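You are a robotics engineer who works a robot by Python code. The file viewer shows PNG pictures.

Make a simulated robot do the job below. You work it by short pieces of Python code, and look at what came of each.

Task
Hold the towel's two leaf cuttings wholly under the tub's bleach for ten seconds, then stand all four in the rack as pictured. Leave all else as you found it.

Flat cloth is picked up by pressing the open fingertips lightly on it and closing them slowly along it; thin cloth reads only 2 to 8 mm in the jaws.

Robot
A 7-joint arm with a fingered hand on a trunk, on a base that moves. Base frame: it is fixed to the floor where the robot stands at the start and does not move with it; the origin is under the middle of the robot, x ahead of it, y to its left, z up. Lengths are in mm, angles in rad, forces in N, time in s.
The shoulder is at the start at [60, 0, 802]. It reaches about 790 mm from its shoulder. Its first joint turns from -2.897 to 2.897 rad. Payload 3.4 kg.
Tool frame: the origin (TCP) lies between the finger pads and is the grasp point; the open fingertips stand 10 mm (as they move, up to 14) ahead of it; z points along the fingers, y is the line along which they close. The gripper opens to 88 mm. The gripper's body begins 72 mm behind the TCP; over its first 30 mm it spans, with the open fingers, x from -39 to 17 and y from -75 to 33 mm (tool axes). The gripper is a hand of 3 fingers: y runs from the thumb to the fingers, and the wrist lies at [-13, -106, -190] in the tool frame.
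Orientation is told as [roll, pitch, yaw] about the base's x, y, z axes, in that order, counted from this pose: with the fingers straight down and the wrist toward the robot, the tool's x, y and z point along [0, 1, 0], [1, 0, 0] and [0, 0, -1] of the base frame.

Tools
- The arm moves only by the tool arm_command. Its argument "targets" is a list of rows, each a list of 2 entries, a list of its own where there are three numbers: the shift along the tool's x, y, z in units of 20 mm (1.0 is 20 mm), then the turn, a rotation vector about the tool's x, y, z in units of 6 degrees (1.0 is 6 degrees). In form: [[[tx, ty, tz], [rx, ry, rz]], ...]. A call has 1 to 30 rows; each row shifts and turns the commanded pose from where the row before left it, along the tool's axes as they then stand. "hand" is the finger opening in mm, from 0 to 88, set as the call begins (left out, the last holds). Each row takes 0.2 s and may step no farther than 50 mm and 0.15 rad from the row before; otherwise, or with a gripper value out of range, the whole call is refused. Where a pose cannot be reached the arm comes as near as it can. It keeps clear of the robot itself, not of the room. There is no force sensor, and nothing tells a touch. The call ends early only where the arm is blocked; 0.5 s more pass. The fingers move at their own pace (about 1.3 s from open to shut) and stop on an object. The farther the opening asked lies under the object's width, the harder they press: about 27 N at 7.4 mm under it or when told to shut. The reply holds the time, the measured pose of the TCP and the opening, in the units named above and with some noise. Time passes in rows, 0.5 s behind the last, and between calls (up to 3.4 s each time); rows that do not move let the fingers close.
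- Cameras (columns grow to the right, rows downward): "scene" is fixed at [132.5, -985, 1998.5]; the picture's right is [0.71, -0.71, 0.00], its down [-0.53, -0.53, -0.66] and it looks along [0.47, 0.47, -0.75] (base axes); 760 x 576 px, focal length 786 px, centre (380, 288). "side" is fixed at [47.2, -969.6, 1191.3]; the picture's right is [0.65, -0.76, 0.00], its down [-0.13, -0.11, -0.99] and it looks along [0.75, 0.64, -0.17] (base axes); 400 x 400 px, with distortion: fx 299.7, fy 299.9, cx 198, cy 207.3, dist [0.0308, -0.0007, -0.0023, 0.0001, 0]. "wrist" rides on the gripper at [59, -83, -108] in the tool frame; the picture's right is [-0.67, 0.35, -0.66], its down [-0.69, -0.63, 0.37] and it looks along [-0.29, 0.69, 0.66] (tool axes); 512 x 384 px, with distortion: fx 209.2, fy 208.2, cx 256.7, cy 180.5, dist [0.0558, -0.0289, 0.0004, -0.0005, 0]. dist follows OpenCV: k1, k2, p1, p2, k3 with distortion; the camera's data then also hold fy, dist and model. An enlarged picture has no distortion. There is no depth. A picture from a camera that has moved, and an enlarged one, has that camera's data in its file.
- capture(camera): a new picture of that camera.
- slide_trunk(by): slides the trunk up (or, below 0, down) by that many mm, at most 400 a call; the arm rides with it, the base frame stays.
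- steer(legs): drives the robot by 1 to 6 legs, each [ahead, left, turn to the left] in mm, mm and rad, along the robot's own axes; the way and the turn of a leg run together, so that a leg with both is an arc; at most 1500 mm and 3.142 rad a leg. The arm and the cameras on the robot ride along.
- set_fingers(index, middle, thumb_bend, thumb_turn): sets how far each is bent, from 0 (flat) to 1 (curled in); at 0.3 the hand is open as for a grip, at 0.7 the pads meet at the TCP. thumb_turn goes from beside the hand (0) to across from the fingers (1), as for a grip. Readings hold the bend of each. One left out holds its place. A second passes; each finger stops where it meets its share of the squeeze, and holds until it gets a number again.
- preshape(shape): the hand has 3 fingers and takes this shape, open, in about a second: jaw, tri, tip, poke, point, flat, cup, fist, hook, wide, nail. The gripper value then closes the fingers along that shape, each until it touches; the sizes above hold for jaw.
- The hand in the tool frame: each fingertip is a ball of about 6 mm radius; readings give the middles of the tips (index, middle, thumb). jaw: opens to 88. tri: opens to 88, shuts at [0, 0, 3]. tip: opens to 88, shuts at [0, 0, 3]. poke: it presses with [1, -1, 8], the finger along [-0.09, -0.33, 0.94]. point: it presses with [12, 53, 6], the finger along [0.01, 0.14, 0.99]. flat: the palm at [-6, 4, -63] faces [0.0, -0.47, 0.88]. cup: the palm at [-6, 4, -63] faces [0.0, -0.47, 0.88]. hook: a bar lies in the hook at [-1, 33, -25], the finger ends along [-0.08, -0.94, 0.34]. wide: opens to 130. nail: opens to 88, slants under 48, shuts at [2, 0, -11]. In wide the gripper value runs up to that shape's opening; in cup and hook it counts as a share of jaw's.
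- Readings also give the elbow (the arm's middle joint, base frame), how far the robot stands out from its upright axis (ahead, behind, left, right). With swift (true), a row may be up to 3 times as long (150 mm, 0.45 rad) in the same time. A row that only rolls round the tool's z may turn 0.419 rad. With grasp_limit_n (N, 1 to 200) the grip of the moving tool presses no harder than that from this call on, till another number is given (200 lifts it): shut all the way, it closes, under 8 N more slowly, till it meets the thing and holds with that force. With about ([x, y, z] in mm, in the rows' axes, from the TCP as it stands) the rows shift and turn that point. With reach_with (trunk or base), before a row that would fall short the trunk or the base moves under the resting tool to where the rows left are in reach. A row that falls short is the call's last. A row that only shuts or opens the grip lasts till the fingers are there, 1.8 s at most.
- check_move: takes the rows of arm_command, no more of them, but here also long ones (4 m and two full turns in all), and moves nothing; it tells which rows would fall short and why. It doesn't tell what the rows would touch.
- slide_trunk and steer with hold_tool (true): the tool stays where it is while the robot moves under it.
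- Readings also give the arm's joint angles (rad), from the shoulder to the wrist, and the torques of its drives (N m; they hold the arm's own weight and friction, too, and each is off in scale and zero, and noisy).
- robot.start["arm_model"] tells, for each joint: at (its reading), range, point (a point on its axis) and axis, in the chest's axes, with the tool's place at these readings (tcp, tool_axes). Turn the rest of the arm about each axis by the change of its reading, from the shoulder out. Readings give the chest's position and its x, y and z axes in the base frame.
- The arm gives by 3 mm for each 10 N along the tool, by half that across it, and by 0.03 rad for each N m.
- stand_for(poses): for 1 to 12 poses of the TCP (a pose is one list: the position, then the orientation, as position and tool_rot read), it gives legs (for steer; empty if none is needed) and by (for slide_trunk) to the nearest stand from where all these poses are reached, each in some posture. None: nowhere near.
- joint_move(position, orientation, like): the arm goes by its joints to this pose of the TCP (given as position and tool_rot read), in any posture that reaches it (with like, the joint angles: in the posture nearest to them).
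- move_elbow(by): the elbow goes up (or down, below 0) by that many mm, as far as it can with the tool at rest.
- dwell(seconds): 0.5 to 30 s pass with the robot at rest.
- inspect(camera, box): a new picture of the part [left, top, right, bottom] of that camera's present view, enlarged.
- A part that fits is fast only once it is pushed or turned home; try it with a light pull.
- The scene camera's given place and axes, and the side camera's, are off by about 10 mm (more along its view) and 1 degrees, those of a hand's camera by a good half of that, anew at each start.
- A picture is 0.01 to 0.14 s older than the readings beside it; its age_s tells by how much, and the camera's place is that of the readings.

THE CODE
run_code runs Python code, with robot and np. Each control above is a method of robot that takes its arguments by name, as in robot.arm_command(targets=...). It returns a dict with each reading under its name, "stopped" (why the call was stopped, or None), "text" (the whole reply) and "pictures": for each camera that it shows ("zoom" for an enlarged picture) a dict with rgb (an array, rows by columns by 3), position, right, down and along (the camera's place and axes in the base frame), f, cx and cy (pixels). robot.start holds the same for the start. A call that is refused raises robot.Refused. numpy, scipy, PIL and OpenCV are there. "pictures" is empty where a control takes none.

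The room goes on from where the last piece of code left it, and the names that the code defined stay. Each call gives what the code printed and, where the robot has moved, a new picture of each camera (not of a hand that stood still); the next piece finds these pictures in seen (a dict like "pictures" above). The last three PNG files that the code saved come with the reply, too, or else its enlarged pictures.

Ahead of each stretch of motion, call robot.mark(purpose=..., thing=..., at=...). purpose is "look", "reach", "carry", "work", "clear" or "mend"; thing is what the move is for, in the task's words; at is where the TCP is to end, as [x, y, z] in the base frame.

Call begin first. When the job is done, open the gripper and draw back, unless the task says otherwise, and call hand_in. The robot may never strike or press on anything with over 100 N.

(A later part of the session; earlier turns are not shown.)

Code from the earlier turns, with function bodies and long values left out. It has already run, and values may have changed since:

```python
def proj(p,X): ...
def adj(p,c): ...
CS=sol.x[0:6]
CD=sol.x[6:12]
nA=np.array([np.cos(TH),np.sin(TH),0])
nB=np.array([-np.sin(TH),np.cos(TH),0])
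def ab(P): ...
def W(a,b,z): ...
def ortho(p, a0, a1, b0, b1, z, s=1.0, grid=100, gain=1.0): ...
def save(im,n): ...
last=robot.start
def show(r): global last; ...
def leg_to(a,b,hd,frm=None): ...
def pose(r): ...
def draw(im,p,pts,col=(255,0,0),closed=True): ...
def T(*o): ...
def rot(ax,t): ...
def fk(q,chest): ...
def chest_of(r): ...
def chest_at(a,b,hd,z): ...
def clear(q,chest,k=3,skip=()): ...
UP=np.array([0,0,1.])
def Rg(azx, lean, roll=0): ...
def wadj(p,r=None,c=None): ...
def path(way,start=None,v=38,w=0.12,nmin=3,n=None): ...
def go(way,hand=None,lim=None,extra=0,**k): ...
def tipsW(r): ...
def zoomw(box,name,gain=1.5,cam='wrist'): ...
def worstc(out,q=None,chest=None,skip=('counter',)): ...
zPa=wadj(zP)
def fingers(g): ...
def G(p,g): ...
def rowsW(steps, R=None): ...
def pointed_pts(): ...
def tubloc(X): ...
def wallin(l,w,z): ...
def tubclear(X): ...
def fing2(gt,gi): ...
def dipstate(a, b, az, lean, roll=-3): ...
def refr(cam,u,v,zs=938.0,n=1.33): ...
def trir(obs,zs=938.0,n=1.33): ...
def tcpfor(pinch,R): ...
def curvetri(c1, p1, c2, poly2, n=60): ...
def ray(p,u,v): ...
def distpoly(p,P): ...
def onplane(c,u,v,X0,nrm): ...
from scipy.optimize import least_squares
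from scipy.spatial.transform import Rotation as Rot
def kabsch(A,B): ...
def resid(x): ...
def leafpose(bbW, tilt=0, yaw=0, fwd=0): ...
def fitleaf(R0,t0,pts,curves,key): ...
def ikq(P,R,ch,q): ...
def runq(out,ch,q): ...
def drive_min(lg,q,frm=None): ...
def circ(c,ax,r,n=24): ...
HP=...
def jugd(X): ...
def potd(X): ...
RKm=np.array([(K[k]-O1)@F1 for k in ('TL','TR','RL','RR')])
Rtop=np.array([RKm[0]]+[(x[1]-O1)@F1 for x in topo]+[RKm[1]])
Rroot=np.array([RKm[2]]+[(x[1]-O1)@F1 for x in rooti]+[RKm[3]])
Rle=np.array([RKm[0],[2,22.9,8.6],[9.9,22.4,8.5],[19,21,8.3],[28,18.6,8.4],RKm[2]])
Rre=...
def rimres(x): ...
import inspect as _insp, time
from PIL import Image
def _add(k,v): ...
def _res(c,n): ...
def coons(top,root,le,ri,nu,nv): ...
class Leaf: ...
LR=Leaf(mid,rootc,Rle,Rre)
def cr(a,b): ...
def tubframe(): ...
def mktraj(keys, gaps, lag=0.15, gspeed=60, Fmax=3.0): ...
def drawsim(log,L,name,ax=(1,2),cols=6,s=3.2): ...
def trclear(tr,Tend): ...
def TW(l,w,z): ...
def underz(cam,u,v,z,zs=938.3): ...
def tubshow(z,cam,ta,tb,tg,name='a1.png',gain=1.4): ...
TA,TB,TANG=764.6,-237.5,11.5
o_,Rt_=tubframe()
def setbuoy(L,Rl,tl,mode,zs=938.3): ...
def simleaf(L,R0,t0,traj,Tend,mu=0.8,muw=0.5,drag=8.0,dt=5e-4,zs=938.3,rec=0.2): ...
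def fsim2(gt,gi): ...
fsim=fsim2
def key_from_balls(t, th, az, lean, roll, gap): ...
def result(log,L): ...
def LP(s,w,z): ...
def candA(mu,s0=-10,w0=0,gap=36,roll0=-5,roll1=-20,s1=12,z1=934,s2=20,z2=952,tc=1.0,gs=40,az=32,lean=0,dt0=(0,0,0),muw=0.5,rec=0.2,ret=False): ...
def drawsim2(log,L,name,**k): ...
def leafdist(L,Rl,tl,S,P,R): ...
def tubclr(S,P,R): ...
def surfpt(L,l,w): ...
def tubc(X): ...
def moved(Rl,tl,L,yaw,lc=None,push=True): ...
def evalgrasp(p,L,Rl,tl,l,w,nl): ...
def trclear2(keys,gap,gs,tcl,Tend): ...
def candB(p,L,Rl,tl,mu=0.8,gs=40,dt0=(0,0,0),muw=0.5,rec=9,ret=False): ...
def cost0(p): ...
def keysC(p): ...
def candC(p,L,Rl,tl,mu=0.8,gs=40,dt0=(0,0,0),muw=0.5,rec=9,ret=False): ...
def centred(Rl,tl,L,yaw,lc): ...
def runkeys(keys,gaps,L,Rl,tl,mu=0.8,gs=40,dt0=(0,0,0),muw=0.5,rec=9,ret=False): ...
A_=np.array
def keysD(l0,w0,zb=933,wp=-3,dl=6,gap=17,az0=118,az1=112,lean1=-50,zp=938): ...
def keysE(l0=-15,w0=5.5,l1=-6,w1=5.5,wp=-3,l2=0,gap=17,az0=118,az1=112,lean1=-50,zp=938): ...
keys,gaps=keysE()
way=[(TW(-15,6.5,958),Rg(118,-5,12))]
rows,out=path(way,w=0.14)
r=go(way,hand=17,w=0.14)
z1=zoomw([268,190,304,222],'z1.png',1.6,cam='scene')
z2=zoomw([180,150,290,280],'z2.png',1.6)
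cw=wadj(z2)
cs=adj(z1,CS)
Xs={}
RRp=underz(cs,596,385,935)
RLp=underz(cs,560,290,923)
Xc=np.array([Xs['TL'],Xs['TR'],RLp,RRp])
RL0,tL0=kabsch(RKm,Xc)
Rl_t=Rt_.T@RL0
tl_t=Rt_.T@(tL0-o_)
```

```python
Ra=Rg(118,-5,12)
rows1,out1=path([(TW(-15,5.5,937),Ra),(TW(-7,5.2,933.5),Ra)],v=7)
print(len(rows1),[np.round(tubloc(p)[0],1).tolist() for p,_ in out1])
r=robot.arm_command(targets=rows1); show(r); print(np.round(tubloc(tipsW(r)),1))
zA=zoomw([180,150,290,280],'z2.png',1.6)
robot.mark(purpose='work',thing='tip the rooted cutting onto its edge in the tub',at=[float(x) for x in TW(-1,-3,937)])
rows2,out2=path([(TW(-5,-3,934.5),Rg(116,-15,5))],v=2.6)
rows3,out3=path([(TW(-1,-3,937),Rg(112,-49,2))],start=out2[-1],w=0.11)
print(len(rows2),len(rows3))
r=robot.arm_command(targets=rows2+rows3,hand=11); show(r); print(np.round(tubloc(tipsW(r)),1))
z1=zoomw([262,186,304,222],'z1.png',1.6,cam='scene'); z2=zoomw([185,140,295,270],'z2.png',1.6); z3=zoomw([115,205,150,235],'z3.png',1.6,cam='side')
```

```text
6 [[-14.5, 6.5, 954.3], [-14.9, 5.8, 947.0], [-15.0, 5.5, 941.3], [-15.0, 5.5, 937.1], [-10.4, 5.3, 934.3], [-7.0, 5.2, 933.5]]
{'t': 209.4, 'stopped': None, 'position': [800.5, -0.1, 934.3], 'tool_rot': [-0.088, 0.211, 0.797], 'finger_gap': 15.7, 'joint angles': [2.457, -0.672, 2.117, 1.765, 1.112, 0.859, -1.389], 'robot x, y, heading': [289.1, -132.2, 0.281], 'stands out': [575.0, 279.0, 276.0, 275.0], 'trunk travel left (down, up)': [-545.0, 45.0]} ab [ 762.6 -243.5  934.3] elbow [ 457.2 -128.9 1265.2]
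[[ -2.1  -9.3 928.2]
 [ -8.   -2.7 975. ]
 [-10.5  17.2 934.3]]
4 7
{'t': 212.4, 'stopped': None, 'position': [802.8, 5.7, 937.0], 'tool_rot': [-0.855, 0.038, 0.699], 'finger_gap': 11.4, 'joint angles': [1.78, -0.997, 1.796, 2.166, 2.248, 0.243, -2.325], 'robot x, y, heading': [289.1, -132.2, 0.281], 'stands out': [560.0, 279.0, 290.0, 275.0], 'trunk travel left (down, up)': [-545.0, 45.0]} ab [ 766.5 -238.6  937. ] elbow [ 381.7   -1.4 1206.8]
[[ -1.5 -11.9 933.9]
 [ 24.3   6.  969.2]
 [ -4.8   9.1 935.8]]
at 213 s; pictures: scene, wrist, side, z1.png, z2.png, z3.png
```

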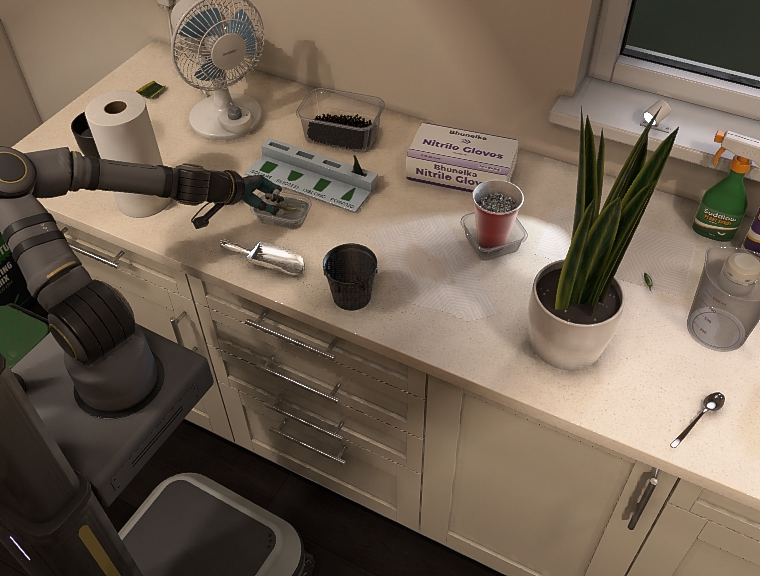

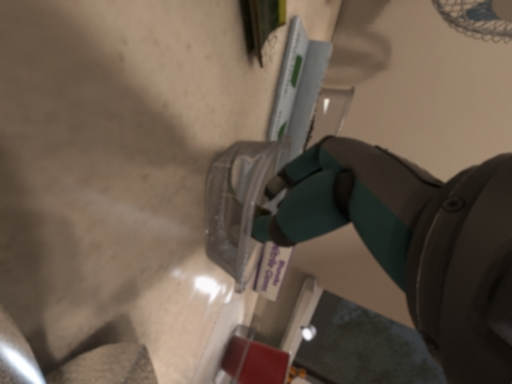

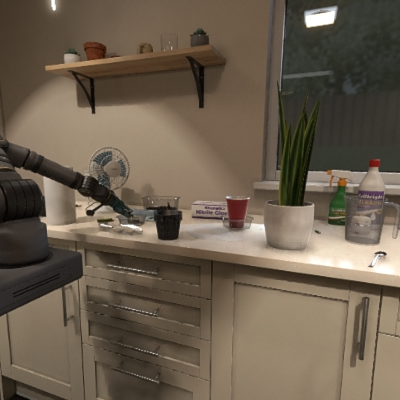

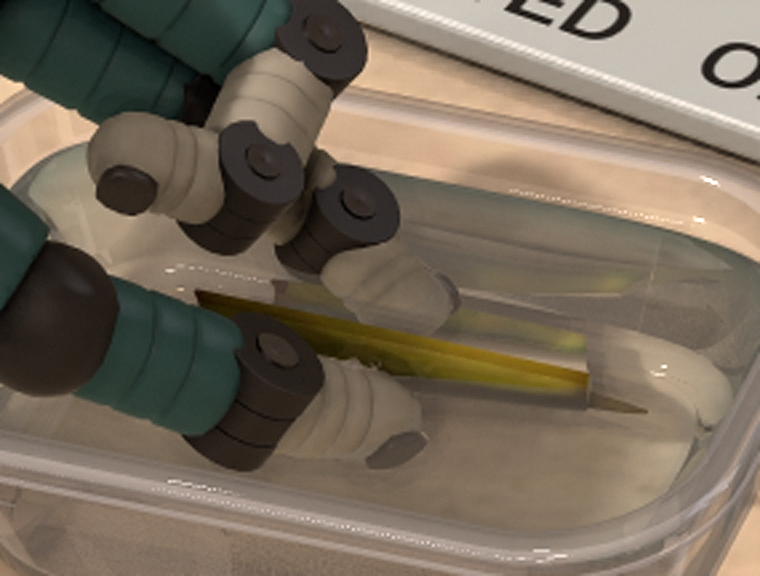

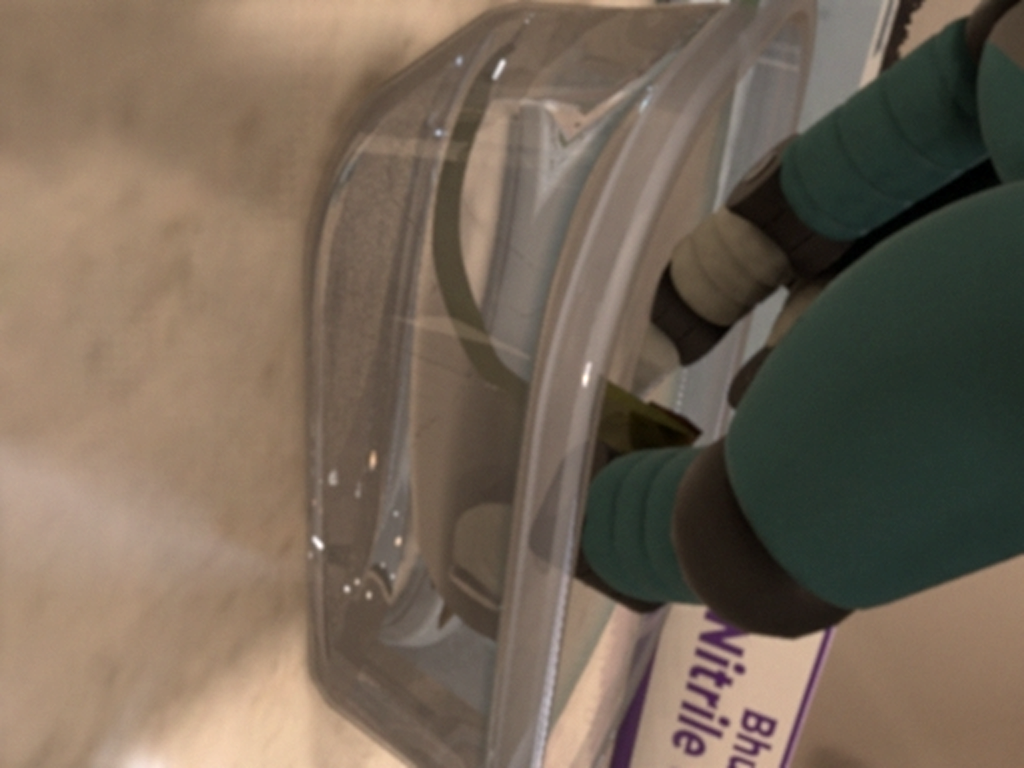

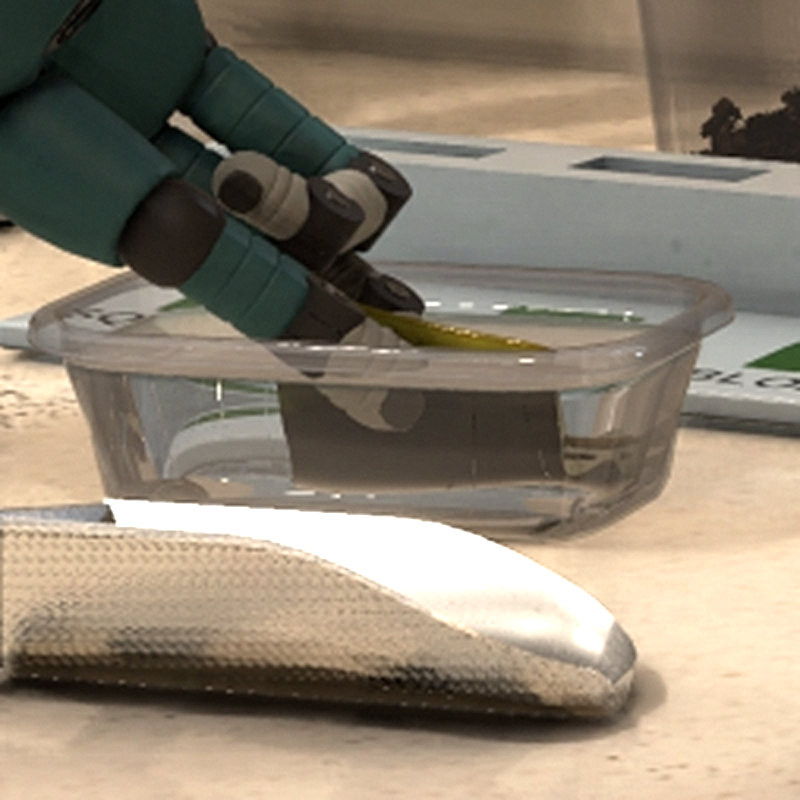

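```python
cw=wadj(z2); cs=adj(z1,CS); cd=adj(z3,CD)
X,e=T((cs,195,290),(cw,700,432)); TRp=W(*X); print('TR',tubloc(TRp),e)
X,e=T((cs,589,375),(cd,553,347)); RRp=W(*X); print('RR',tubloc(RRp),e)
TLp=underz(cs,274,280,915); RLp=underz(cs,588,330,920); print(tubloc(TLp),tubloc(RLp))
def fitu(x):
    R=Rot.from_rotvec(x[:3]).as_matrix()@RL0; t=tL0+x[3:]; Xk=RKm@R.T+t
    res=list(Xk[1]-TRp)+list((Xk[3]-RRp)*0.7)
    for Xi,(u,v) in ((Xk[0],(274,280)),(Xk[2],(588,330))):
        p,d=refr(cs,u,v,938.3); d=d/np.linalg.norm(d); e=Xi-p; res+=list(e-d*(e@d))
    return np.array(res)
o=least_squares(fitu,np.zeros(6)); print(np.round(o.fun,1))
RL1=Rot.from_rotvec(o.x[:3]).as_matrix()@RL0; tL1=tL0+o.x[3:]
Rl1=Rt_.T@RL1; tl1=Rt_.T@(tL1-o_); print(np.round(RKm@Rl1.T+tl1,1), (LR.V@Rl1.T+tl1)[:,2].min())
print('tips in leaf',np.round((tipsW(last)-tL1)@RL1,1))
print(worstc([pose(last)],skip=('counter','tub')),worstc([pose(last)],skip=('counter','tub','scoop')))
a=(112,-49,2)
for d1,d2 in (((0,0,0),(0,0,2)),((3,0,-3),(3,0,-1)),((5,2,-3),(5,2,-1))):
    P=np.array([-1,-3,937.]); keys=[(0,P,a),(0.3,P,a),(0.7,P+d1,a),(1.3,P+d2,a),(1.5,P+d2,a),(2.0,P+d2+[0,0,36],a)]
    for mu in (0.6,1.2): print(d1,mu,runkeys(keys,[(0,11),(0.7,-6)],LR,Rl1,tl1+[0,-0.5,0.5],mu))
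```

```text
TR [[ 15.    8.5 953.4]] [0.5, 0.5]
RR [[-31.2  -3.2 940.9]] [0.2, 0.2]
[[ 21.6 -25.9 915. ]] [[-21.9 -24.8 920. ]]
[-0.3 -0.   0.   0.4  0.4  0.1  0.2  0.1  0.1 -0.1 -0.4 -0.3]
[[ 21.4 -25.6 915.9]
 [ 15.1   8.8 953.4]
 [-22.3 -24.3 920.1]
 [-31.   -4.1 941. ]] 914.9079117048597
tips in leaf [[ 17.5  -1.9  12.4]
 [-10.6 -35.7  29.7]
 [ 18.1 -19.3   0.1]]
((7, 'scoop', 19), np.float64(0.1), array([ 1.8, -1. ,  1.8,  2.2,  2.3,  0.2, -2.3])) ((96, 'rack', 23), np.float64(0.1), array([ 1.8, -1. ,  1.8,  2.2,  2.3,  0.2, -2.3]))
(0, 0, 0) 0.6 (True, [19.6, -10.0], 44, [-0.4, 0.9, -0.3], 1.47, 4.3)
(0, 0, 0) 1.2 (True, [18.6, -12.0], 35, [-0.6, 0.8, -0.3], 1.47, 4.3)
(3, 0, -3) 0.6 (True, [19.2, -8.3], 36, [-0.4, 0.8, -0.3], 1.47, 3.4)
(3, 0, -3) 1.2 (True, [17.8, -9.4], 38, [-0.5, 0.8, -0.3], 1.92, 3.4)
(5, 2, -3) 0.6 (True, [18.5, -9.3], 47, [-0.4, 0.9, -0.3], 1.47, 2.3)
(5, 2, -3) 1.2 (True, [17.7, -10.9], 40, [-0.5, 0.8, -0.3], 1.47, 2.3)
at 213 s; pictures: none, as the robot has not moved
```

```python
Ra=Rg(112,-49,2)
robot.mark(purpose='carry',thing='rooted cutting out of the bleach',at=[float(x) for x in TW(0,0,985)])
rows1,out1=path([(TW(0,-3,937.5),Ra)],n=3)
r=robot.arm_command(targets=rows1,hand=0,grasp_limit_n=3); show(r); print(r['fingertips'])
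rows2,out2=path([(TW(0,-1,950),Ra),(TW(0,0,984),Ra)],v=9)
r=robot.arm_command(targets=rows2); show(r); print(r['fingertips'])
z1=zoomw([255,168,305,214],'z1.png',1.6,cam='scene'); z2=zoomw([185,140,295,270],'z2.png',1.6); z3=zoomw([115,195,150,228],'z3.png',1.6,cam='side')
```

```text
{'t': 213.6, 'stopped': None, 'position': [803.2, 6.5, 938.0], 'tool_rot': [-0.856, 0.029, 0.69], 'finger_gap': 0.0, 'joint angles': [1.775, -0.998, 1.796, 2.164, 2.253, 0.23, -2.316], 'robot x, y, heading': [289.1, -132.2, 0.281], 'stands out': [560.0, 279.0, 290.0, 275.0], 'trunk travel left (down, up)': [-545.0, 45.0]} ab [ 767.2 -238.   938. ] elbow [ 383.6   -3.1 1203.9]
[[1.8, 6.1, 4.1], [-7.4, -3.2, -43.5], [0.4, -7.3, 3.7]]
{'t': 215.7, 'stopped': None, 'position': [801.9, 7.4, 983.1], 'tool_rot': [-0.859, 0.039, 0.69], 'finger_gap': 0.0, 'joint angles': [1.749, -0.684, 1.789, 2.15, 2.009, 0.026, -2.327], 'robot x, y, heading': [289.1, -132.2, 0.281], 'stands out': [557.0, 279.0, 276.0, 275.0], 'trunk travel left (down, up)': [-545.0, 45.0]} ab [ 766.2 -236.8  983.1] elbow [ 365.1  -51.7 1267.2]
[[1.8, 6.1, 4.1], [-7.5, -2.5, -44.4], [-0.5, -6.1, 3.3]]
at 216 s; pictures: scene, wrist, side, z1.png, z2.png, z3.png
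```

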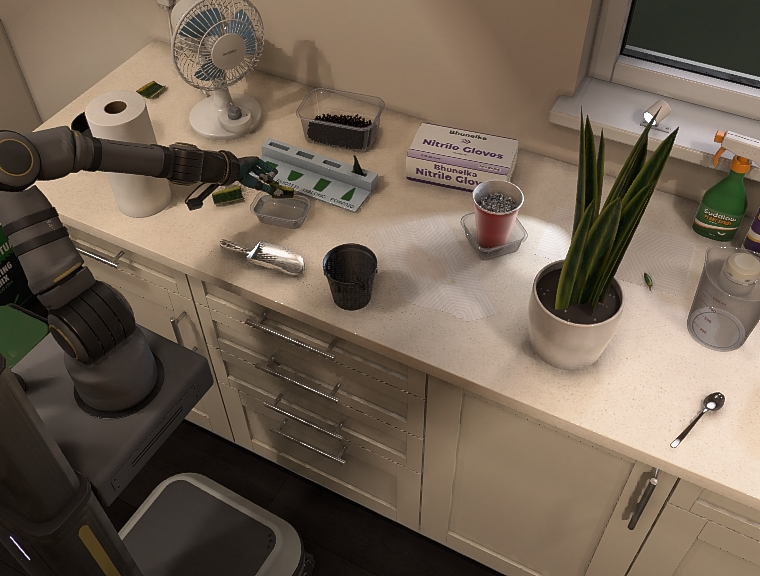

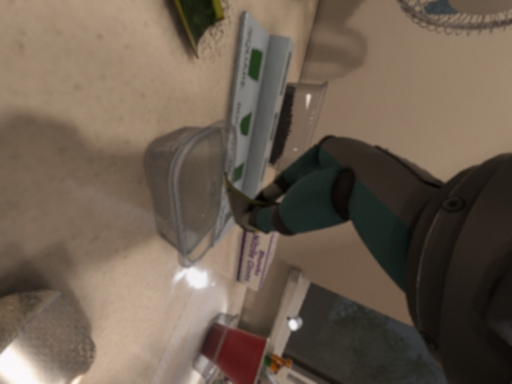

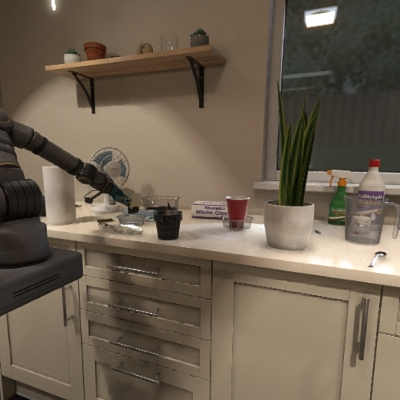

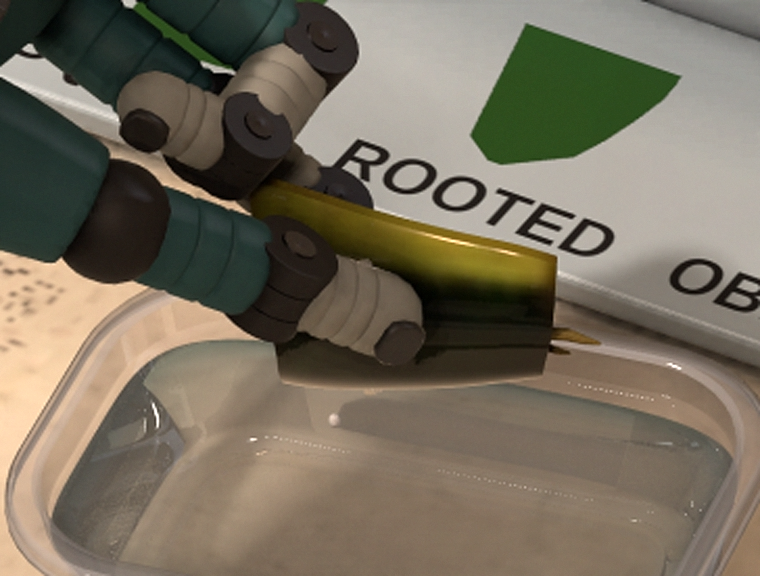

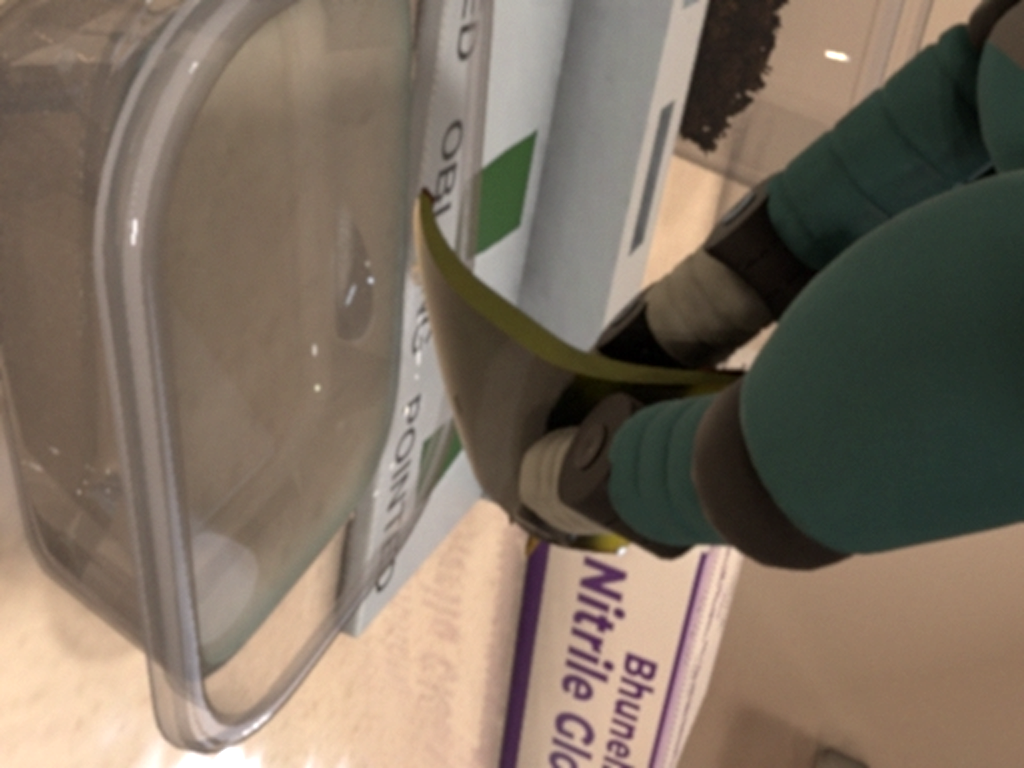

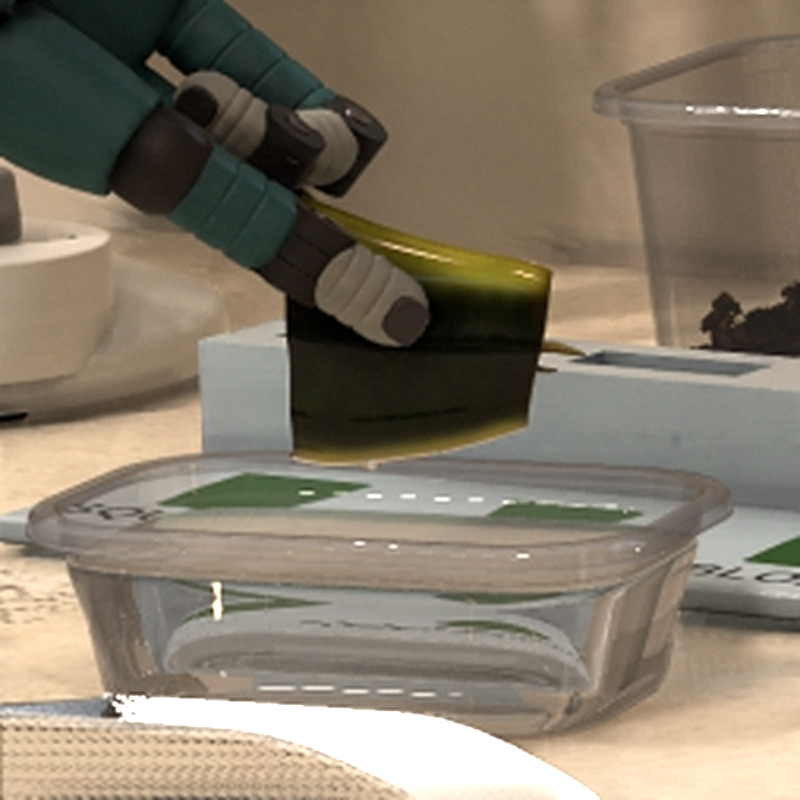

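```python
cw=wadj(z2); cs=adj(z1,CS); cd=adj(z3,CD)
def fitK(K,obs,R0,t0,extra=None):
    def f(x):
        R=Rot.from_rotvec(x[:3]).as_matrix()@R0; t=t0+x[3:]; res=[]
        for i,cam,u,v,wt in obs:
            X=R@K[i]+t; pr=proj(cam,X); sc=np.linalg.norm(X-np.array(cam['position']))/cam['f']
            res+=[(pr[0]-u)*sc*wt,(pr[1]-v)*sc*wt]
        return np.array(res)
    o=least_squares(f,np.zeros(6)); return Rot.from_rotvec(o.x[:3]).as_matrix()@R0,t0+o.x[3:],np.round(o.fun,1)
obs=[(0,cs,282,379,1),(0,cd,293,455,1),(0,cw,424,188,1),(2,cs,544,373,1),(2,cd,527,425,1),(3,cs,556,258,1),(3,cd,552,271,1),(3,cw,627,548,.5),(2,cw,484,493,.3),(1,cs,258,178,.3)]
RL2,tL2,e=fitK(RKm,obs,RL1,tL1+UP*46); print(e)
P,R=pose(last); RltR=R.T@RL2; tltR=R.T@(tL2-P)
print(np.round(RltR,2).tolist(),np.round(tltR,1)); print('corners tool',np.round(RKm@RltR.T+tltR,1).tolist())
print('tips in leaf',np.round((tipsW(last)-tL2)@RL2,1))
X,e=T((cs,602,344),(cd,586,353),(cw,528,556)); print('spike',np.round((W(*X)-tL2)@RL2,1),e)
X,e=T((cs,571,353),(cd,556,369)); print('spike2',np.round((W(*X)-tL2)@RL2,1),e)
for nm,zz_,c in (('a1.png',z1,cs),('a2.png',z2,cw),('a3.png',z3,cd)):
    im=G(zz_,1.6)
    for cv in (Rtop,Rroot,Rle,Rre): draw(im,c,np.array(cv)@RL2.T+tL2,(255,0,0),False)
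    (im if hasattr(im,'save') else Image.fromarray(im)).save(nm)
```

```text
[ 0.3 -0.9 -0.   0.  -1.1  0.5 -0.5  0.1  0.1 -0.3  0.   0.2  0.1 -0.6 -0.5  0.7 -1.2 -2.7 -0.3 -0.8]
[[-0.64, 0.73, -0.23], [-0.01, 0.29, 0.96], [0.77, 0.62, -0.18]] [18.5 -2.  -4.3]
corners tool [[34.7, 13.6, 5.3], [-4.8, 4.2, -25.9], [1.4, 9.5, 33.6], [-24.7, 2.8, 19.4]]
tips in leaf [[ 17.   -4.6  10.1]
 [-14.1 -43.8  12.7]
 [ 18.1 -10.4  -0.9]]
spike [52.3 -2.1  4.7] [0.4, 0.4, 0.7]
spike2 [46.8  1.5  4.4] [0.2, 0.2]
at 216 s; pictures: a1.png, a2.png, a3.png
```

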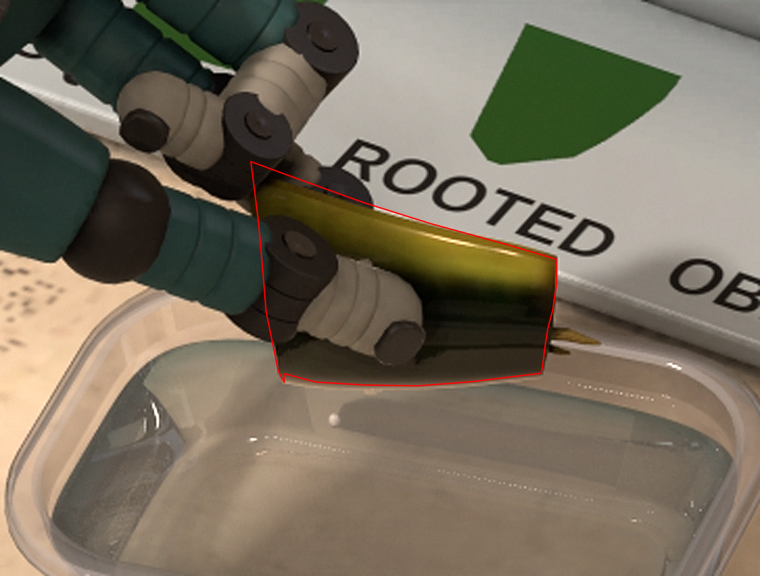

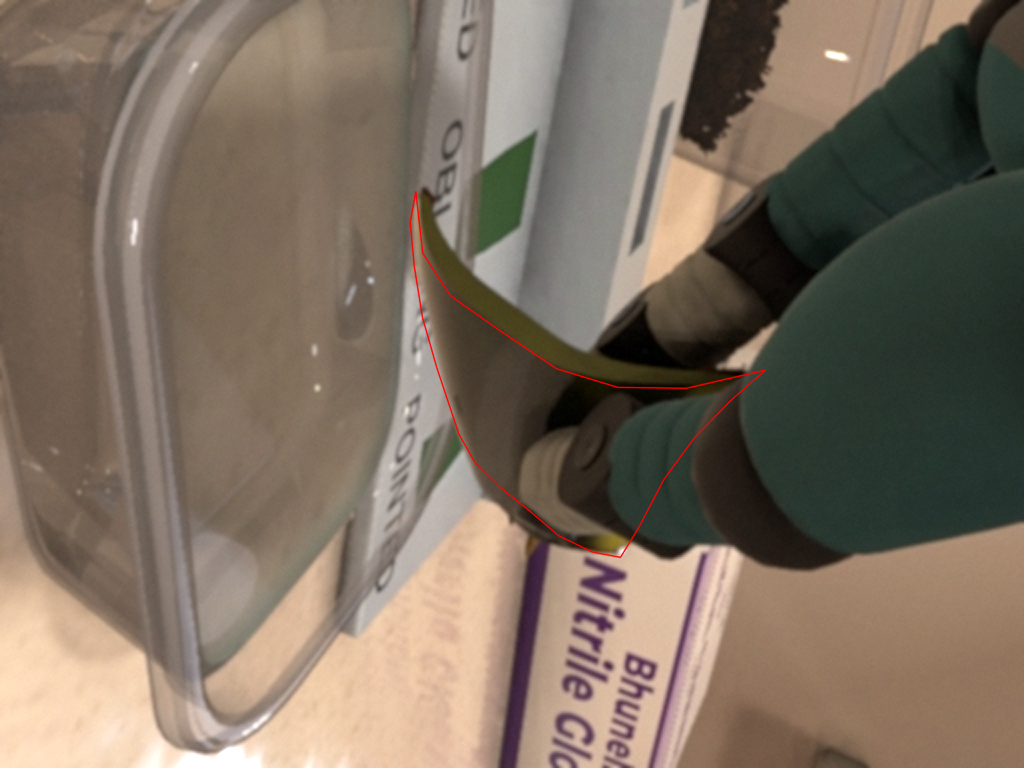

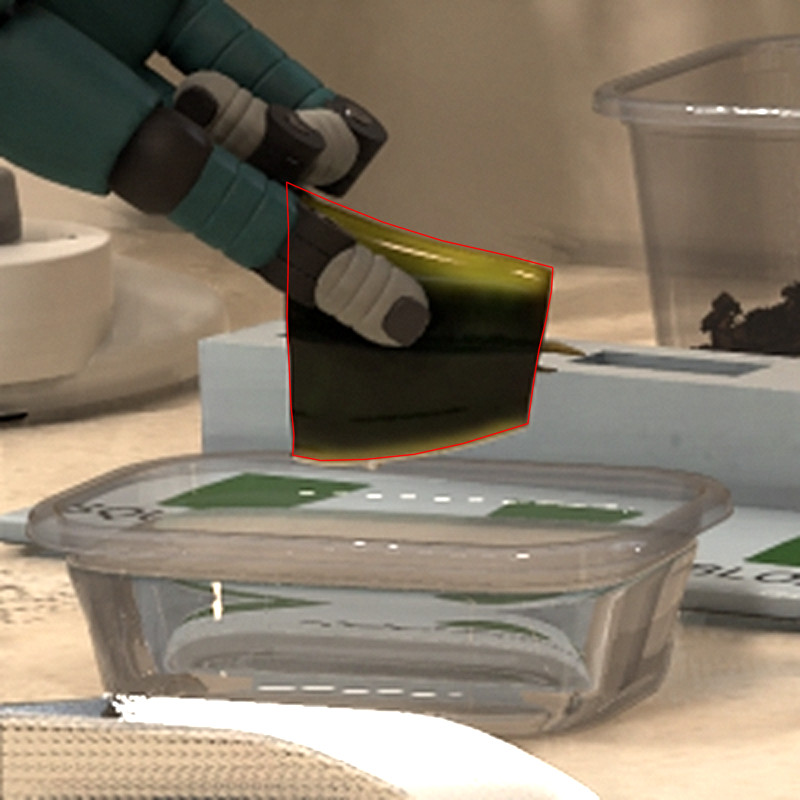

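```python
zr=robot.inspect(camera='scene',box=[240,135,385,215])['pictures']['zoom']
im=ortho(zPa,835,950,-370,-85,919.2,s=5.0,grid=0 if False else 1000,gain=1.6)
print(type(im))
try: save(im,'a1.png')
except Exception as e:
    print(e); (im if hasattr(im,'save') else Image.fromarray(im)).save('a1.png')
import cv2
im2=np.full((420,900,3),255,np.uint8)
outl=np.r_[np.array(Rtop)[::-1],np.array(Rle),np.array(Rroot)[:3],[[52.3,-2.1,4]],np.array(Rroot)[4:],np.array(Rre)[::-1]]
for k,sg in enumerate((1,-1)):
    cv2.polylines(im2,[np.array([[220+440*k-sg*p[1]*5,60+p[0]*5] for p in outl],np.int32)],True,(0,120,0),2)
    cv2.putText(im2,'seen from convex' if sg==1 else 'seen from concave',(100+440*k,390),0,.7,(0,0,0),1)
Image.fromarray(im2).save('a2.png')
```

```text
<class 'numpy.ndarray'>
at 216 s; pictures: a1.png, a2.png
```

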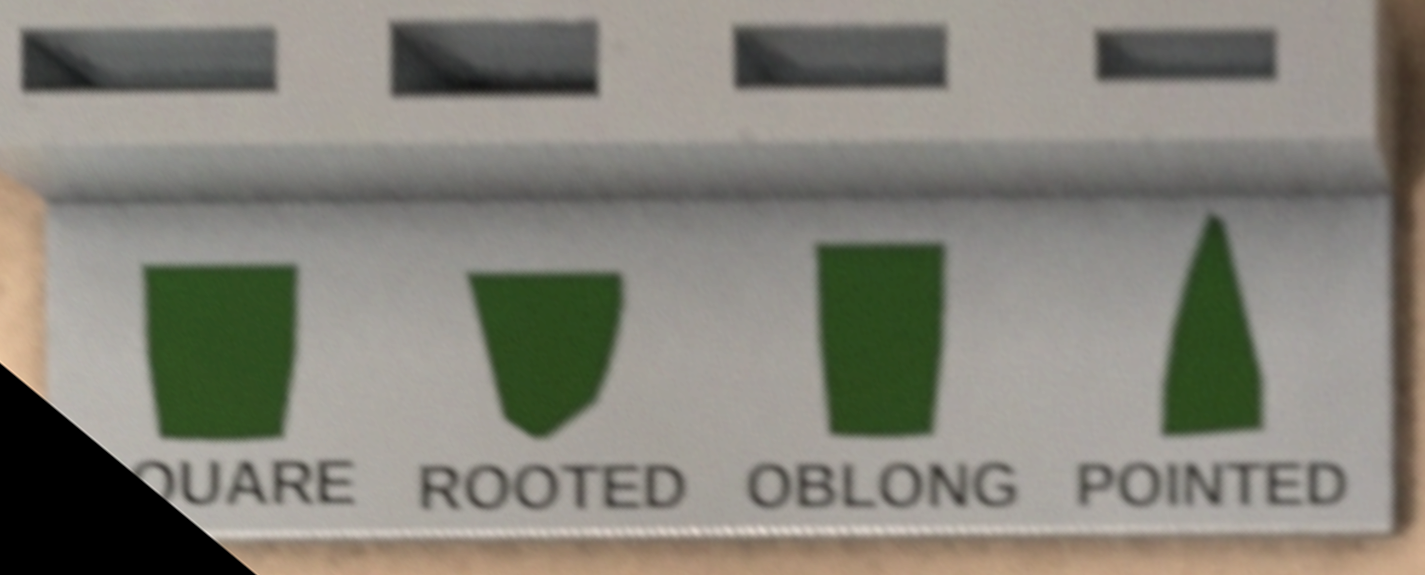

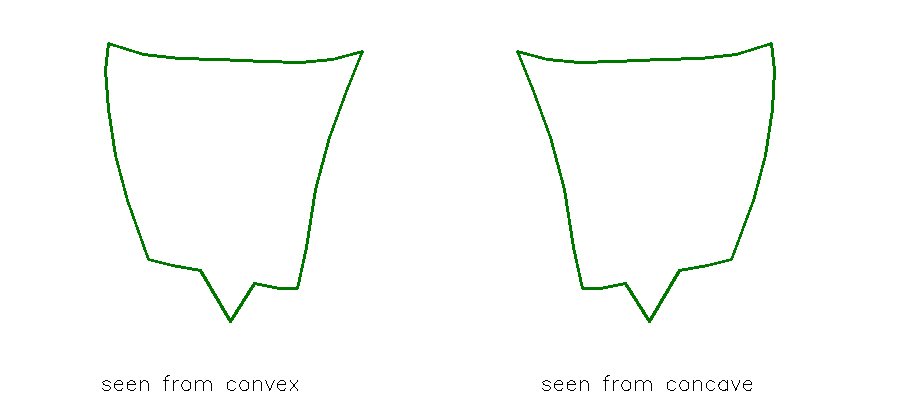

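```python
print([ (np.round(j['range'],2).tolist()) for j in robot.start['arm_model']['joints']] if 'joints' in robot.start['arm_model'] else robot.start['arm_model'])
def leafW(face,tilt=0,yaw=0,fwd=0):
    # face=+1: convex toward the robot
    R0=np.c_[-UP,face*nB,face*nA]
    return rot(UP,np.radians(yaw))@rot(nB,np.radians(fwd))@rot(nA,np.radians(tilt))@R0
def toolfor(Rw,Xleaf,XW,Rlt_,tlt_):
    R=Rw@Rlt_.T; t=XW-Rw@np.array(Xleaf,float); return t-R@tlt_,R
for face in (1,-1):
    P,R=toolfor(leafW(face),(43,-0.7,6.5),W(927.2,-195,921),RltR,tltR)
    print(face,np.round(ab(P),0),'wrist',np.round(ab(P+R@[-13,-106,-190]),0),'cam',np.round(ab(P+R@[59,-83,-108]),0))
    Pm,Rm=TW(0,0,1040),Rg(90 if face==1 else 190,0,0)
    way=[(Pm,Rm),(P+UP*45,R),(P,R)]
    rows,out=path(way,w=0.145); print(len(rows),worstc(out,skip=('counter','tub','rack')))
    if len(rows)<=30: print(robot.check_move(targets=rows)['text'])
```

```text
{'at': [-0.14923, 0.07261, 0.08098, 0.95051, -0.14277, 1.48615, 0.19356], 'range': [[-2.86234, 2.86234], [-1.46608, 2.05949], [-2.56563, 2.56563], [0.03491, 2.56563], [-2.86234, 2.86234], [-2.00713, 2.00713], [-3.00197, 3.00197]], 'point': [[60.3, -0.4, -153.2], [60.4, -0.5, 0.3], [66.0, 0.3, 78.2], [112.4, 9.9, 257.5], [177.8, 24.7, 338.5], [353.5, 65.1, 448.5], [395.6, 65.1, 392.6]], 'axis': [[-0.0004, 0.0006, -1.0], [-0.1487, 0.9889, 0.0007], [0.0722, 0.0102, 0.9973], [-0.2279, 0.9737, 0.0066], [0.8321, 0.1913, 0.5206], [-0.1537, 0.9814, -0.115], [0.6014, 0.0006, -0.7989]], 'slides': [False, False, False, False, False, False, False], 'tcp': [459.4, 77.9, 258.6], 'tool_axes': [[0.0, 1.0, 0.0007], [1.0, 0.0, -0.0005], [-0.0005, 0.0007, -1.0]]}
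1 [ 926. -205.  949.] wrist [ 862. -362. 1085.] cam [ 852. -252. 1068.]
15 ((65, 'scoop', 19), np.float64(692.1), array([ 2.8, -0.4,  2.5,  1.3,  2.8, -0.6, -3. ]))
would fall short: row 12, 13 (row 12: joint 1 at its end (1 is at the shoulder); short by 21.0 mm and 0.087 rad; no clear posture reaches the last pose from here; it does with the base 100.0 mm ahead and 0.0 to the left; it does with the tool turned by [0.122, -0.157, -0.175] rad about the base axes; with reach_with the robot looks for a place from which the rows are in reach)
fingertips at the last pose, as now bent (base frame): [[946.0, 94.0, 947.0], [960.0, 58.0, 978.0], [938.0, 85.0, 946.0]]
-1 [ 928. -185.  949.] wrist [ 993.  -28. 1085.] cam [1002. -138. 1068.]
26 ((3, 'scoop', 7), np.float64(979.7), array([-0.1,  1.9,  2.5,  0.4,  2.8, -1.9, -2.9]))
would fall short: row 12, 13, 14, 15, 16, 17, 18, 19, 20, 21, 22, 23, 24, 25 (row 12: joint 1, 6 at its end (1 is at the shoulder); short by 2.0 mm and 0.052 rad; no clear posture reaches the last pose from here; it does with the base 200.0 mm ahead and 0.0 to the left; with reach_with the robot looks for a place from which the rows are in reach)
fingertips at the last pose, as now bent (base frame): [[937.0, 100.0, 947.0], [924.0, 136.0, 978.0], [946.0, 109.0, 946.0]]
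at 216 s; pictures: scene, wrist, side
```

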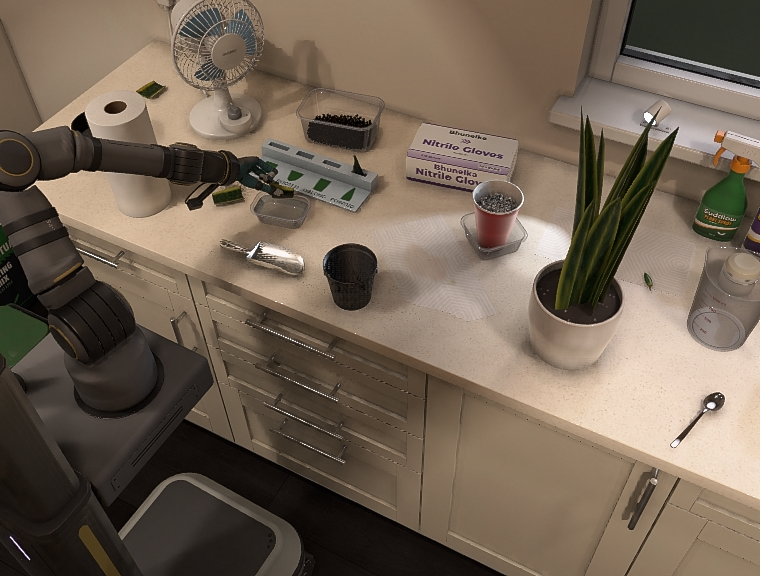

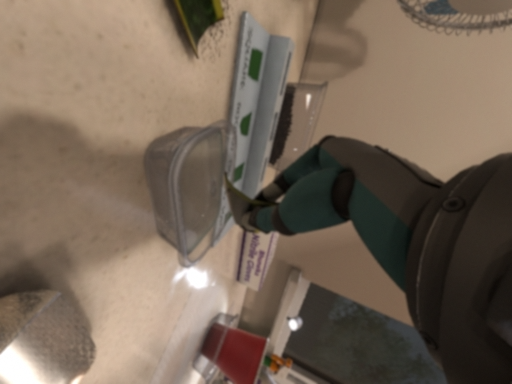

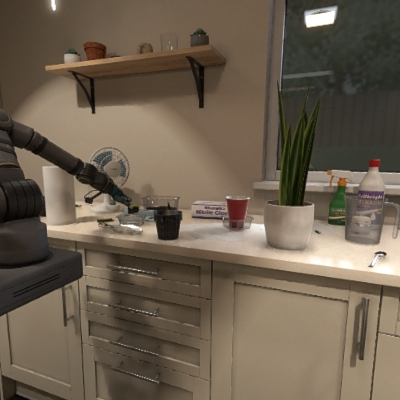

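```python
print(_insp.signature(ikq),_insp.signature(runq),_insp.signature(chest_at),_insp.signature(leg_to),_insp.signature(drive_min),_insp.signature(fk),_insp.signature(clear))
Pi,Ri=toolfor(leafW(1),(43,-0.7,6.5),W(927.2,-195,921),RltR,tltR)
def rpy(R):
    R0=np.array([[0,1,0],[1,0,0],[0,0,-1.]]).T
    return Rot.from_matrix(R@R0.T).as_euler('xyz').tolist()
print(rpy(pose(last)[1]),last['tool_rot'])
s=robot.stand_for(poses=[[float(x) for x in Pi]+rpy(Ri),[float(x) for x in Pi+UP*45]+rpy(Ri)]); print(s['text'])
q0=np.array(last['joint angles'])
for a_,b_,hd,z in ((300,-214,-1.6,1071),(320,-214,-1.6,1071),(320,-260,-1.6,1071),(320,-260,-1.6,1110),(320,-300,-1.6,1071)):
    ch=chest_at(a_,b_,hd,z)
    P0,R0=pose(last); d=W(a_,b_,0)-W(235.3,-213.6,0)
    way=[(P0+d*0+UP*40,R0),(Pi+UP*70-nA*40,Rg(100,20,0)),(Pi+UP*45,Ri),(Pi,Ri)]
    rows,out=path(way,w=0.14)
    qs=ikq(P0,R0,ch,q0); qs=qs[0] if isinstance(qs,tuple) else qs
    print(a_,b_,z,np.round(qs,1),worstc(out,q=qs,chest=ch,skip=('counter','tub','rack')))
```

```text
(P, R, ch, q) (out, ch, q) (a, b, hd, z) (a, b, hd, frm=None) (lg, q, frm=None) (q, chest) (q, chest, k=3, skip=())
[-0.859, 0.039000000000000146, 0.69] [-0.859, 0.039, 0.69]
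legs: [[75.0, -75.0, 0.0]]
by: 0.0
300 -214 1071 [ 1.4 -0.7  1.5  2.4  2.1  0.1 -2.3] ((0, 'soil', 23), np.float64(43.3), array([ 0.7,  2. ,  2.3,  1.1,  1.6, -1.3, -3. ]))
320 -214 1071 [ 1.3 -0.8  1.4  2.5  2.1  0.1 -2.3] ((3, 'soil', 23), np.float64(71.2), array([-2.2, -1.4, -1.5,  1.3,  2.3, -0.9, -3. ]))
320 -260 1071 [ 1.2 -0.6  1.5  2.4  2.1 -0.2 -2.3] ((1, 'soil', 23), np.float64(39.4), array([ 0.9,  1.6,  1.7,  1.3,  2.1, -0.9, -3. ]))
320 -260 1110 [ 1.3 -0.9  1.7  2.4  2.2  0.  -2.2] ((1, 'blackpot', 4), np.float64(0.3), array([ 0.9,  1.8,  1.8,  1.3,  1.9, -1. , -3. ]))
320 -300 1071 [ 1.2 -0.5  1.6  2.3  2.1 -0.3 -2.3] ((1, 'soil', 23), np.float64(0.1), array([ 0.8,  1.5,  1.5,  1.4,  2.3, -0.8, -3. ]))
at 216 s; pictures: scene, wrist, side
```

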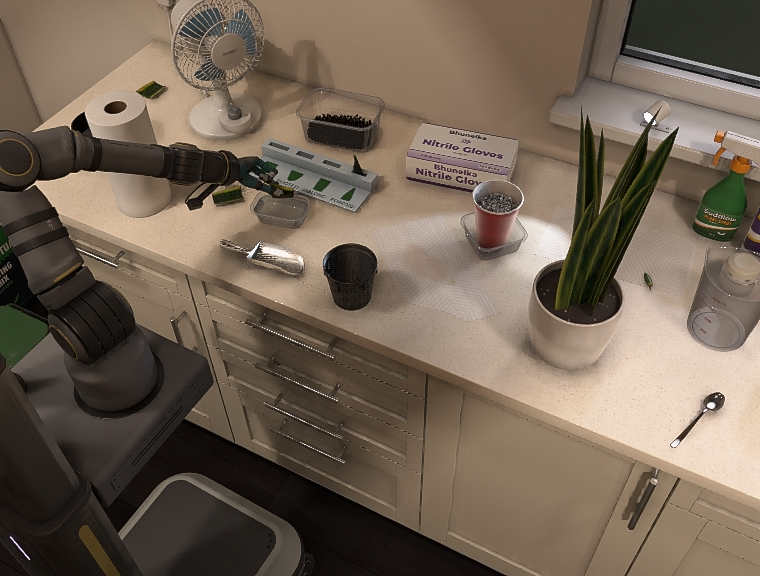

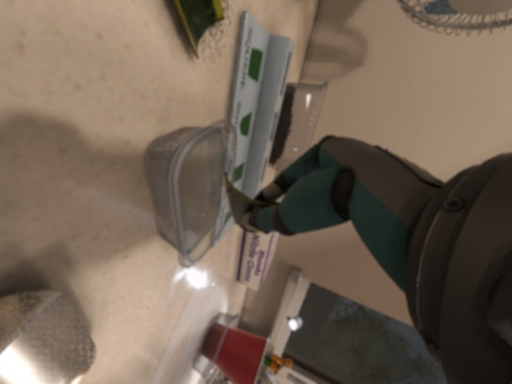

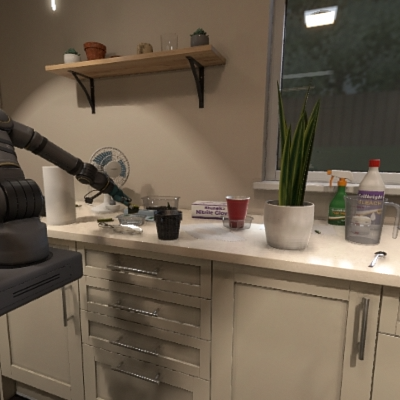

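```python
LIM=np.array(robot.start['arm_model']['range'])
print(type(ikq(Pi,Ri,chest_at(310,-280,-1.6,1071),q0)),[type(x) for x in fk(q0,chest_of(last))])
def sols(P,R,ch,n=60,seed=0):
    rg=np.random.default_rng(seed); S=[]
    for i in range(n):
        q=rg.uniform(LIM[:,0],LIM[:,1])*0.8; q[3]=rg.uniform(0.5,2.2)
        o=ikq(P,R,ch,q); qq=o[0] if isinstance(o,tuple) else o
        f=fk(qq,ch)
        if np.linalg.norm(f[0]-P)<1 and np.linalg.norm(f[1]-R)<0.01:
            mg=np.minimum(qq-LIM[:,0],LIM[:,1]-qq).min(); S.append((mg,qq))
    return sorted(S,key=lambda s:-s[0])
ch=chest_at(310,-280,-1.6,1071)
for mg,qq in sols(Pi,Ri,ch)[:25]:
    print(round(mg,2),np.round(qq,2),clear(qq,ch,k=1,skip=('counter','tub','rack','soil')))
```

```text
<class 'numpy.ndarray'> [<class 'numpy.ndarray'>, <class 'numpy.ndarray'>, <class 'numpy.ndarray'>, <class 'numpy.ndarray'>]
1.16 [ 0.5  0.9  0.5  1.3  0.7  0.8 -0.7] [(99, 'glove', 15)]
1.13 [ 0.5  0.9  0.6  1.3  0.6  0.7 -0.7] [(99, 'glove', 15)]
1.12 [ 0.5  0.9  0.6  1.3  0.6  0.7 -0.7] [(99, 'glove', 15)]
1.1 [ 0.6  1.   0.7  1.3  0.5  0.7 -0.6] [(99, 'glove', 15)]
1.09 [ 0.6  1.   0.7  1.3  0.5  0.7 -0.6] [(99, 'glove', 15)]
1.08 [ 0.1  0.8  0.   1.3  1.1  0.9 -0.9] [(99, 'glove', 15)]
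1.07 [ 0.6  1.   0.8  1.3  0.4  0.7 -0.6] [(99, 'glove', 15)]
1.06 [ 0.6  1.   0.8  1.3  0.3  0.7 -0.6] [(99, 'glove', 15)]
1.06 [ 0.1  0.8 -0.   1.3  1.2  0.9 -0.9] [(99, 'glove', 15)]
0.95 [ 0.7  1.1  1.   1.3  0.   0.7 -0.4] [(87, 'blackpot', 7)]
0.89 [ 0.8  1.2  1.1  1.3 -0.1  0.7 -0.3] [(79, 'blackpot', 7)]
0.83 [-0.1  0.9 -0.4  1.3 -1.7 -1.1  2.2] [(99, 'glove', 15)]
0.83 [-0.2  0.9 -0.6  1.3  1.5  1.2 -1. ] [(99, 'glove', 15)]
0.82 [-0.2  0.9 -0.6  1.3  1.6  1.2 -1. ] [(99, 'glove', 15)]
0.74 [-0.3  1.  -0.8  1.3  1.7  1.3 -1. ] [(99, 'glove', 15)]
0.73 [-0.3  1.  -0.8  1.3  1.7  1.3 -1. ] [(99, 'glove', 15)]
0.7 [ 0.3  0.8  0.2  1.3 -2.2 -0.9  2.3] [(99, 'glove', 15)]
0.68 [ 0.8  1.4  1.4  1.3 -0.6  0.8 -0. ] [(49, 'blackpot', 7)]
0.67 [-0.4  1.  -0.9  1.3 -1.4 -1.3  2.2] [(99, 'glove', 15)]
0.62 [ 0.8  1.4  1.5  1.3 -0.8  0.8  0.1] [(40, 'blackpot', 7)]
0.59 [-0.5  1.1 -1.   1.3  1.9  1.4 -0.9] [(99, 'glove', 15)]
0.56 [ 0.8  1.5  1.5  1.3 -0.9  0.8  0.1] [(30, 'blackpot', 4)]
0.48 [-0.5  1.2 -1.2  1.3  2.1  1.5 -0.9] [(99, 'glove', 15)]
0.42 [ 0.5  0.9  0.5  1.3 -2.4 -0.8  2.4] [(99, 'glove', 15)]
0.41 [ 0.5  0.9  0.5  1.3 -2.5 -0.8  2.4] [(99, 'glove', 15)]
at 216 s; pictures: none, as the robot has not moved
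```

```python
for a_,b_ in ((305,-285),(295,-290),(315,-270)):
    ch=chest_at(a_,b_,-1.6,1071)
    print(a_,b_)
    for nm,(P,R) in {'slot':(Pi,Ri),'tubL':(TW(0,-3,937),Rg(112,-49,2)),'tubRel':(TW(-8,-7,936),Rg(103,-29,-15)),'ob':(W(772,-101,922),Rg(60,-30,0)),'slot3':(Pi-nB*66,Ri)}.items():
        S=sols(P,R,ch,n=14); print('   ',nm,[(round(m,2),np.round(q,1).tolist()) for m,q in S[:1]])
lg=leg_to(305,-285,-1.6); print(lg,drive_min(lg,q0))
```

```text
305 -285
    slot [(np.float64(1.1), [0.5, 1.0, 0.6, 1.3, 0.5, 0.7, -0.6])]
    tubL [(np.float64(0.24), [-1.5, 0.4, -1.0, 2.3, 1.5, -0.4, -1.7])]
    tubRel [(np.float64(0.11), [-0.9, 0.2, -0.5, 2.5, -2.2, 0.6, 2.1])]
    ob [(np.float64(0.87), [-1.4, 1.1, -1.1, 1.4, 0.1, 1.1, 0.9])]
    slot3 [(np.float64(1.07), [0.6, 1.0, 0.6, 1.2, 0.6, 0.9, -0.7])]
295 -290
    slot [(np.float64(1.12), [0.2, 0.9, 0.1, 1.2, 1.0, 0.9, -0.8])]
    tubL [(np.float64(0.28), [-1.5, 0.5, -1.1, 2.3, 1.6, -0.4, -1.8])]
    tubRel [(np.float64(0.16), [-1.0, 0.2, -0.6, 2.4, -2.2, 0.5, 2.1])]
    ob [(np.float64(0.85), [-1.4, 1.1, -1.1, 1.4, 0.1, 1.2, 0.9])]
    slot3 [(np.float64(1.04), [0.5, 1.0, 0.6, 1.1, 0.5, 0.9, -0.7])]
315 -270
    slot [(np.float64(1.14), [0.5, 0.9, 0.6, 1.3, 0.6, 0.7, -0.7])]
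    tubL [(np.float64(0.17), [-1.5, 0.4, -1.0, 2.4, 1.4, -0.5, -1.7])]
    tubRel [(np.float64(0.06), [-0.8, 0.1, -0.5, 2.5, -2.3, 0.6, 2.2])]
    ob [(np.float64(0.92), [-1.5, 1.0, -1.1, 1.6, 0.1, 1.1, 0.9])]
    slot3 [(np.float64(1.1), [0.6, 1.0, 0.5, 1.2, 0.6, 0.9, -0.8])]
[71.73835811295821, -69.18625531670033, -1.990428912801434e-06] ((42, 'tub', 495), 565)
at 216 s; pictures: none, as the robot has not moved
```

```python
POI=np.array([W(926,b,z) for z,hw in ((945,15),(960,11),(975,6),(991,1)) for b in np.linspace(-324-hw,-324+hw,5)])
def handclr(P,R,X,g=4):
    S=fsim(g,g); C=P+S[:,:3]@R.T
    d1=(np.linalg.norm(C[:,None]-X[None],axis=2)-S[:,3:4]).min()
    H=P+HP@R.T; d2=np.linalg.norm(H[:,None]-X[None],axis=2).min()
    return round(d1,1),round(d2,1)
print(handclr(Pi,Ri,POI)); print(HP.min(0),HP.max(0))
S=fsim(0,0); print('lowest finger',((Pi+S[:,:3]@Ri.T)[:,2]-S[:,3]).min())
dB=W(295,-290,0)-W(235.3,-213.6,0)
Ph=Pi+UP*60-dB
P0,R0=pose(last)
way=[(P0+UP*22+nA*15+nB*10,Rg(112,-33,2)),(Ph,Ri)]
rows,out=path(way,w=0.12); print(len(rows),worstc(out,skip=('counter','tub')))
print(robot.check_move(targets=rows)['text'])
```

```text
(np.float64(54.9), np.float64(14.8))
[ -55.7 -138.  -202.7] [ 29.7  33.  -50. ]
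lowest finger 940.2555867697149
15 ((63, 'scoop', 19), np.float64(677.6), array([ 2.8, -0.3,  2.5,  1.5,  2.8, -0.7, -3. ]))
every row is in reach
fingertips at the last pose, as now bent (base frame): [[867.0, 148.0, 1007.0], [880.0, 112.0, 1039.0], [858.0, 139.0, 1007.0]]
at 216 s; pictures: scene, wrist, side
```

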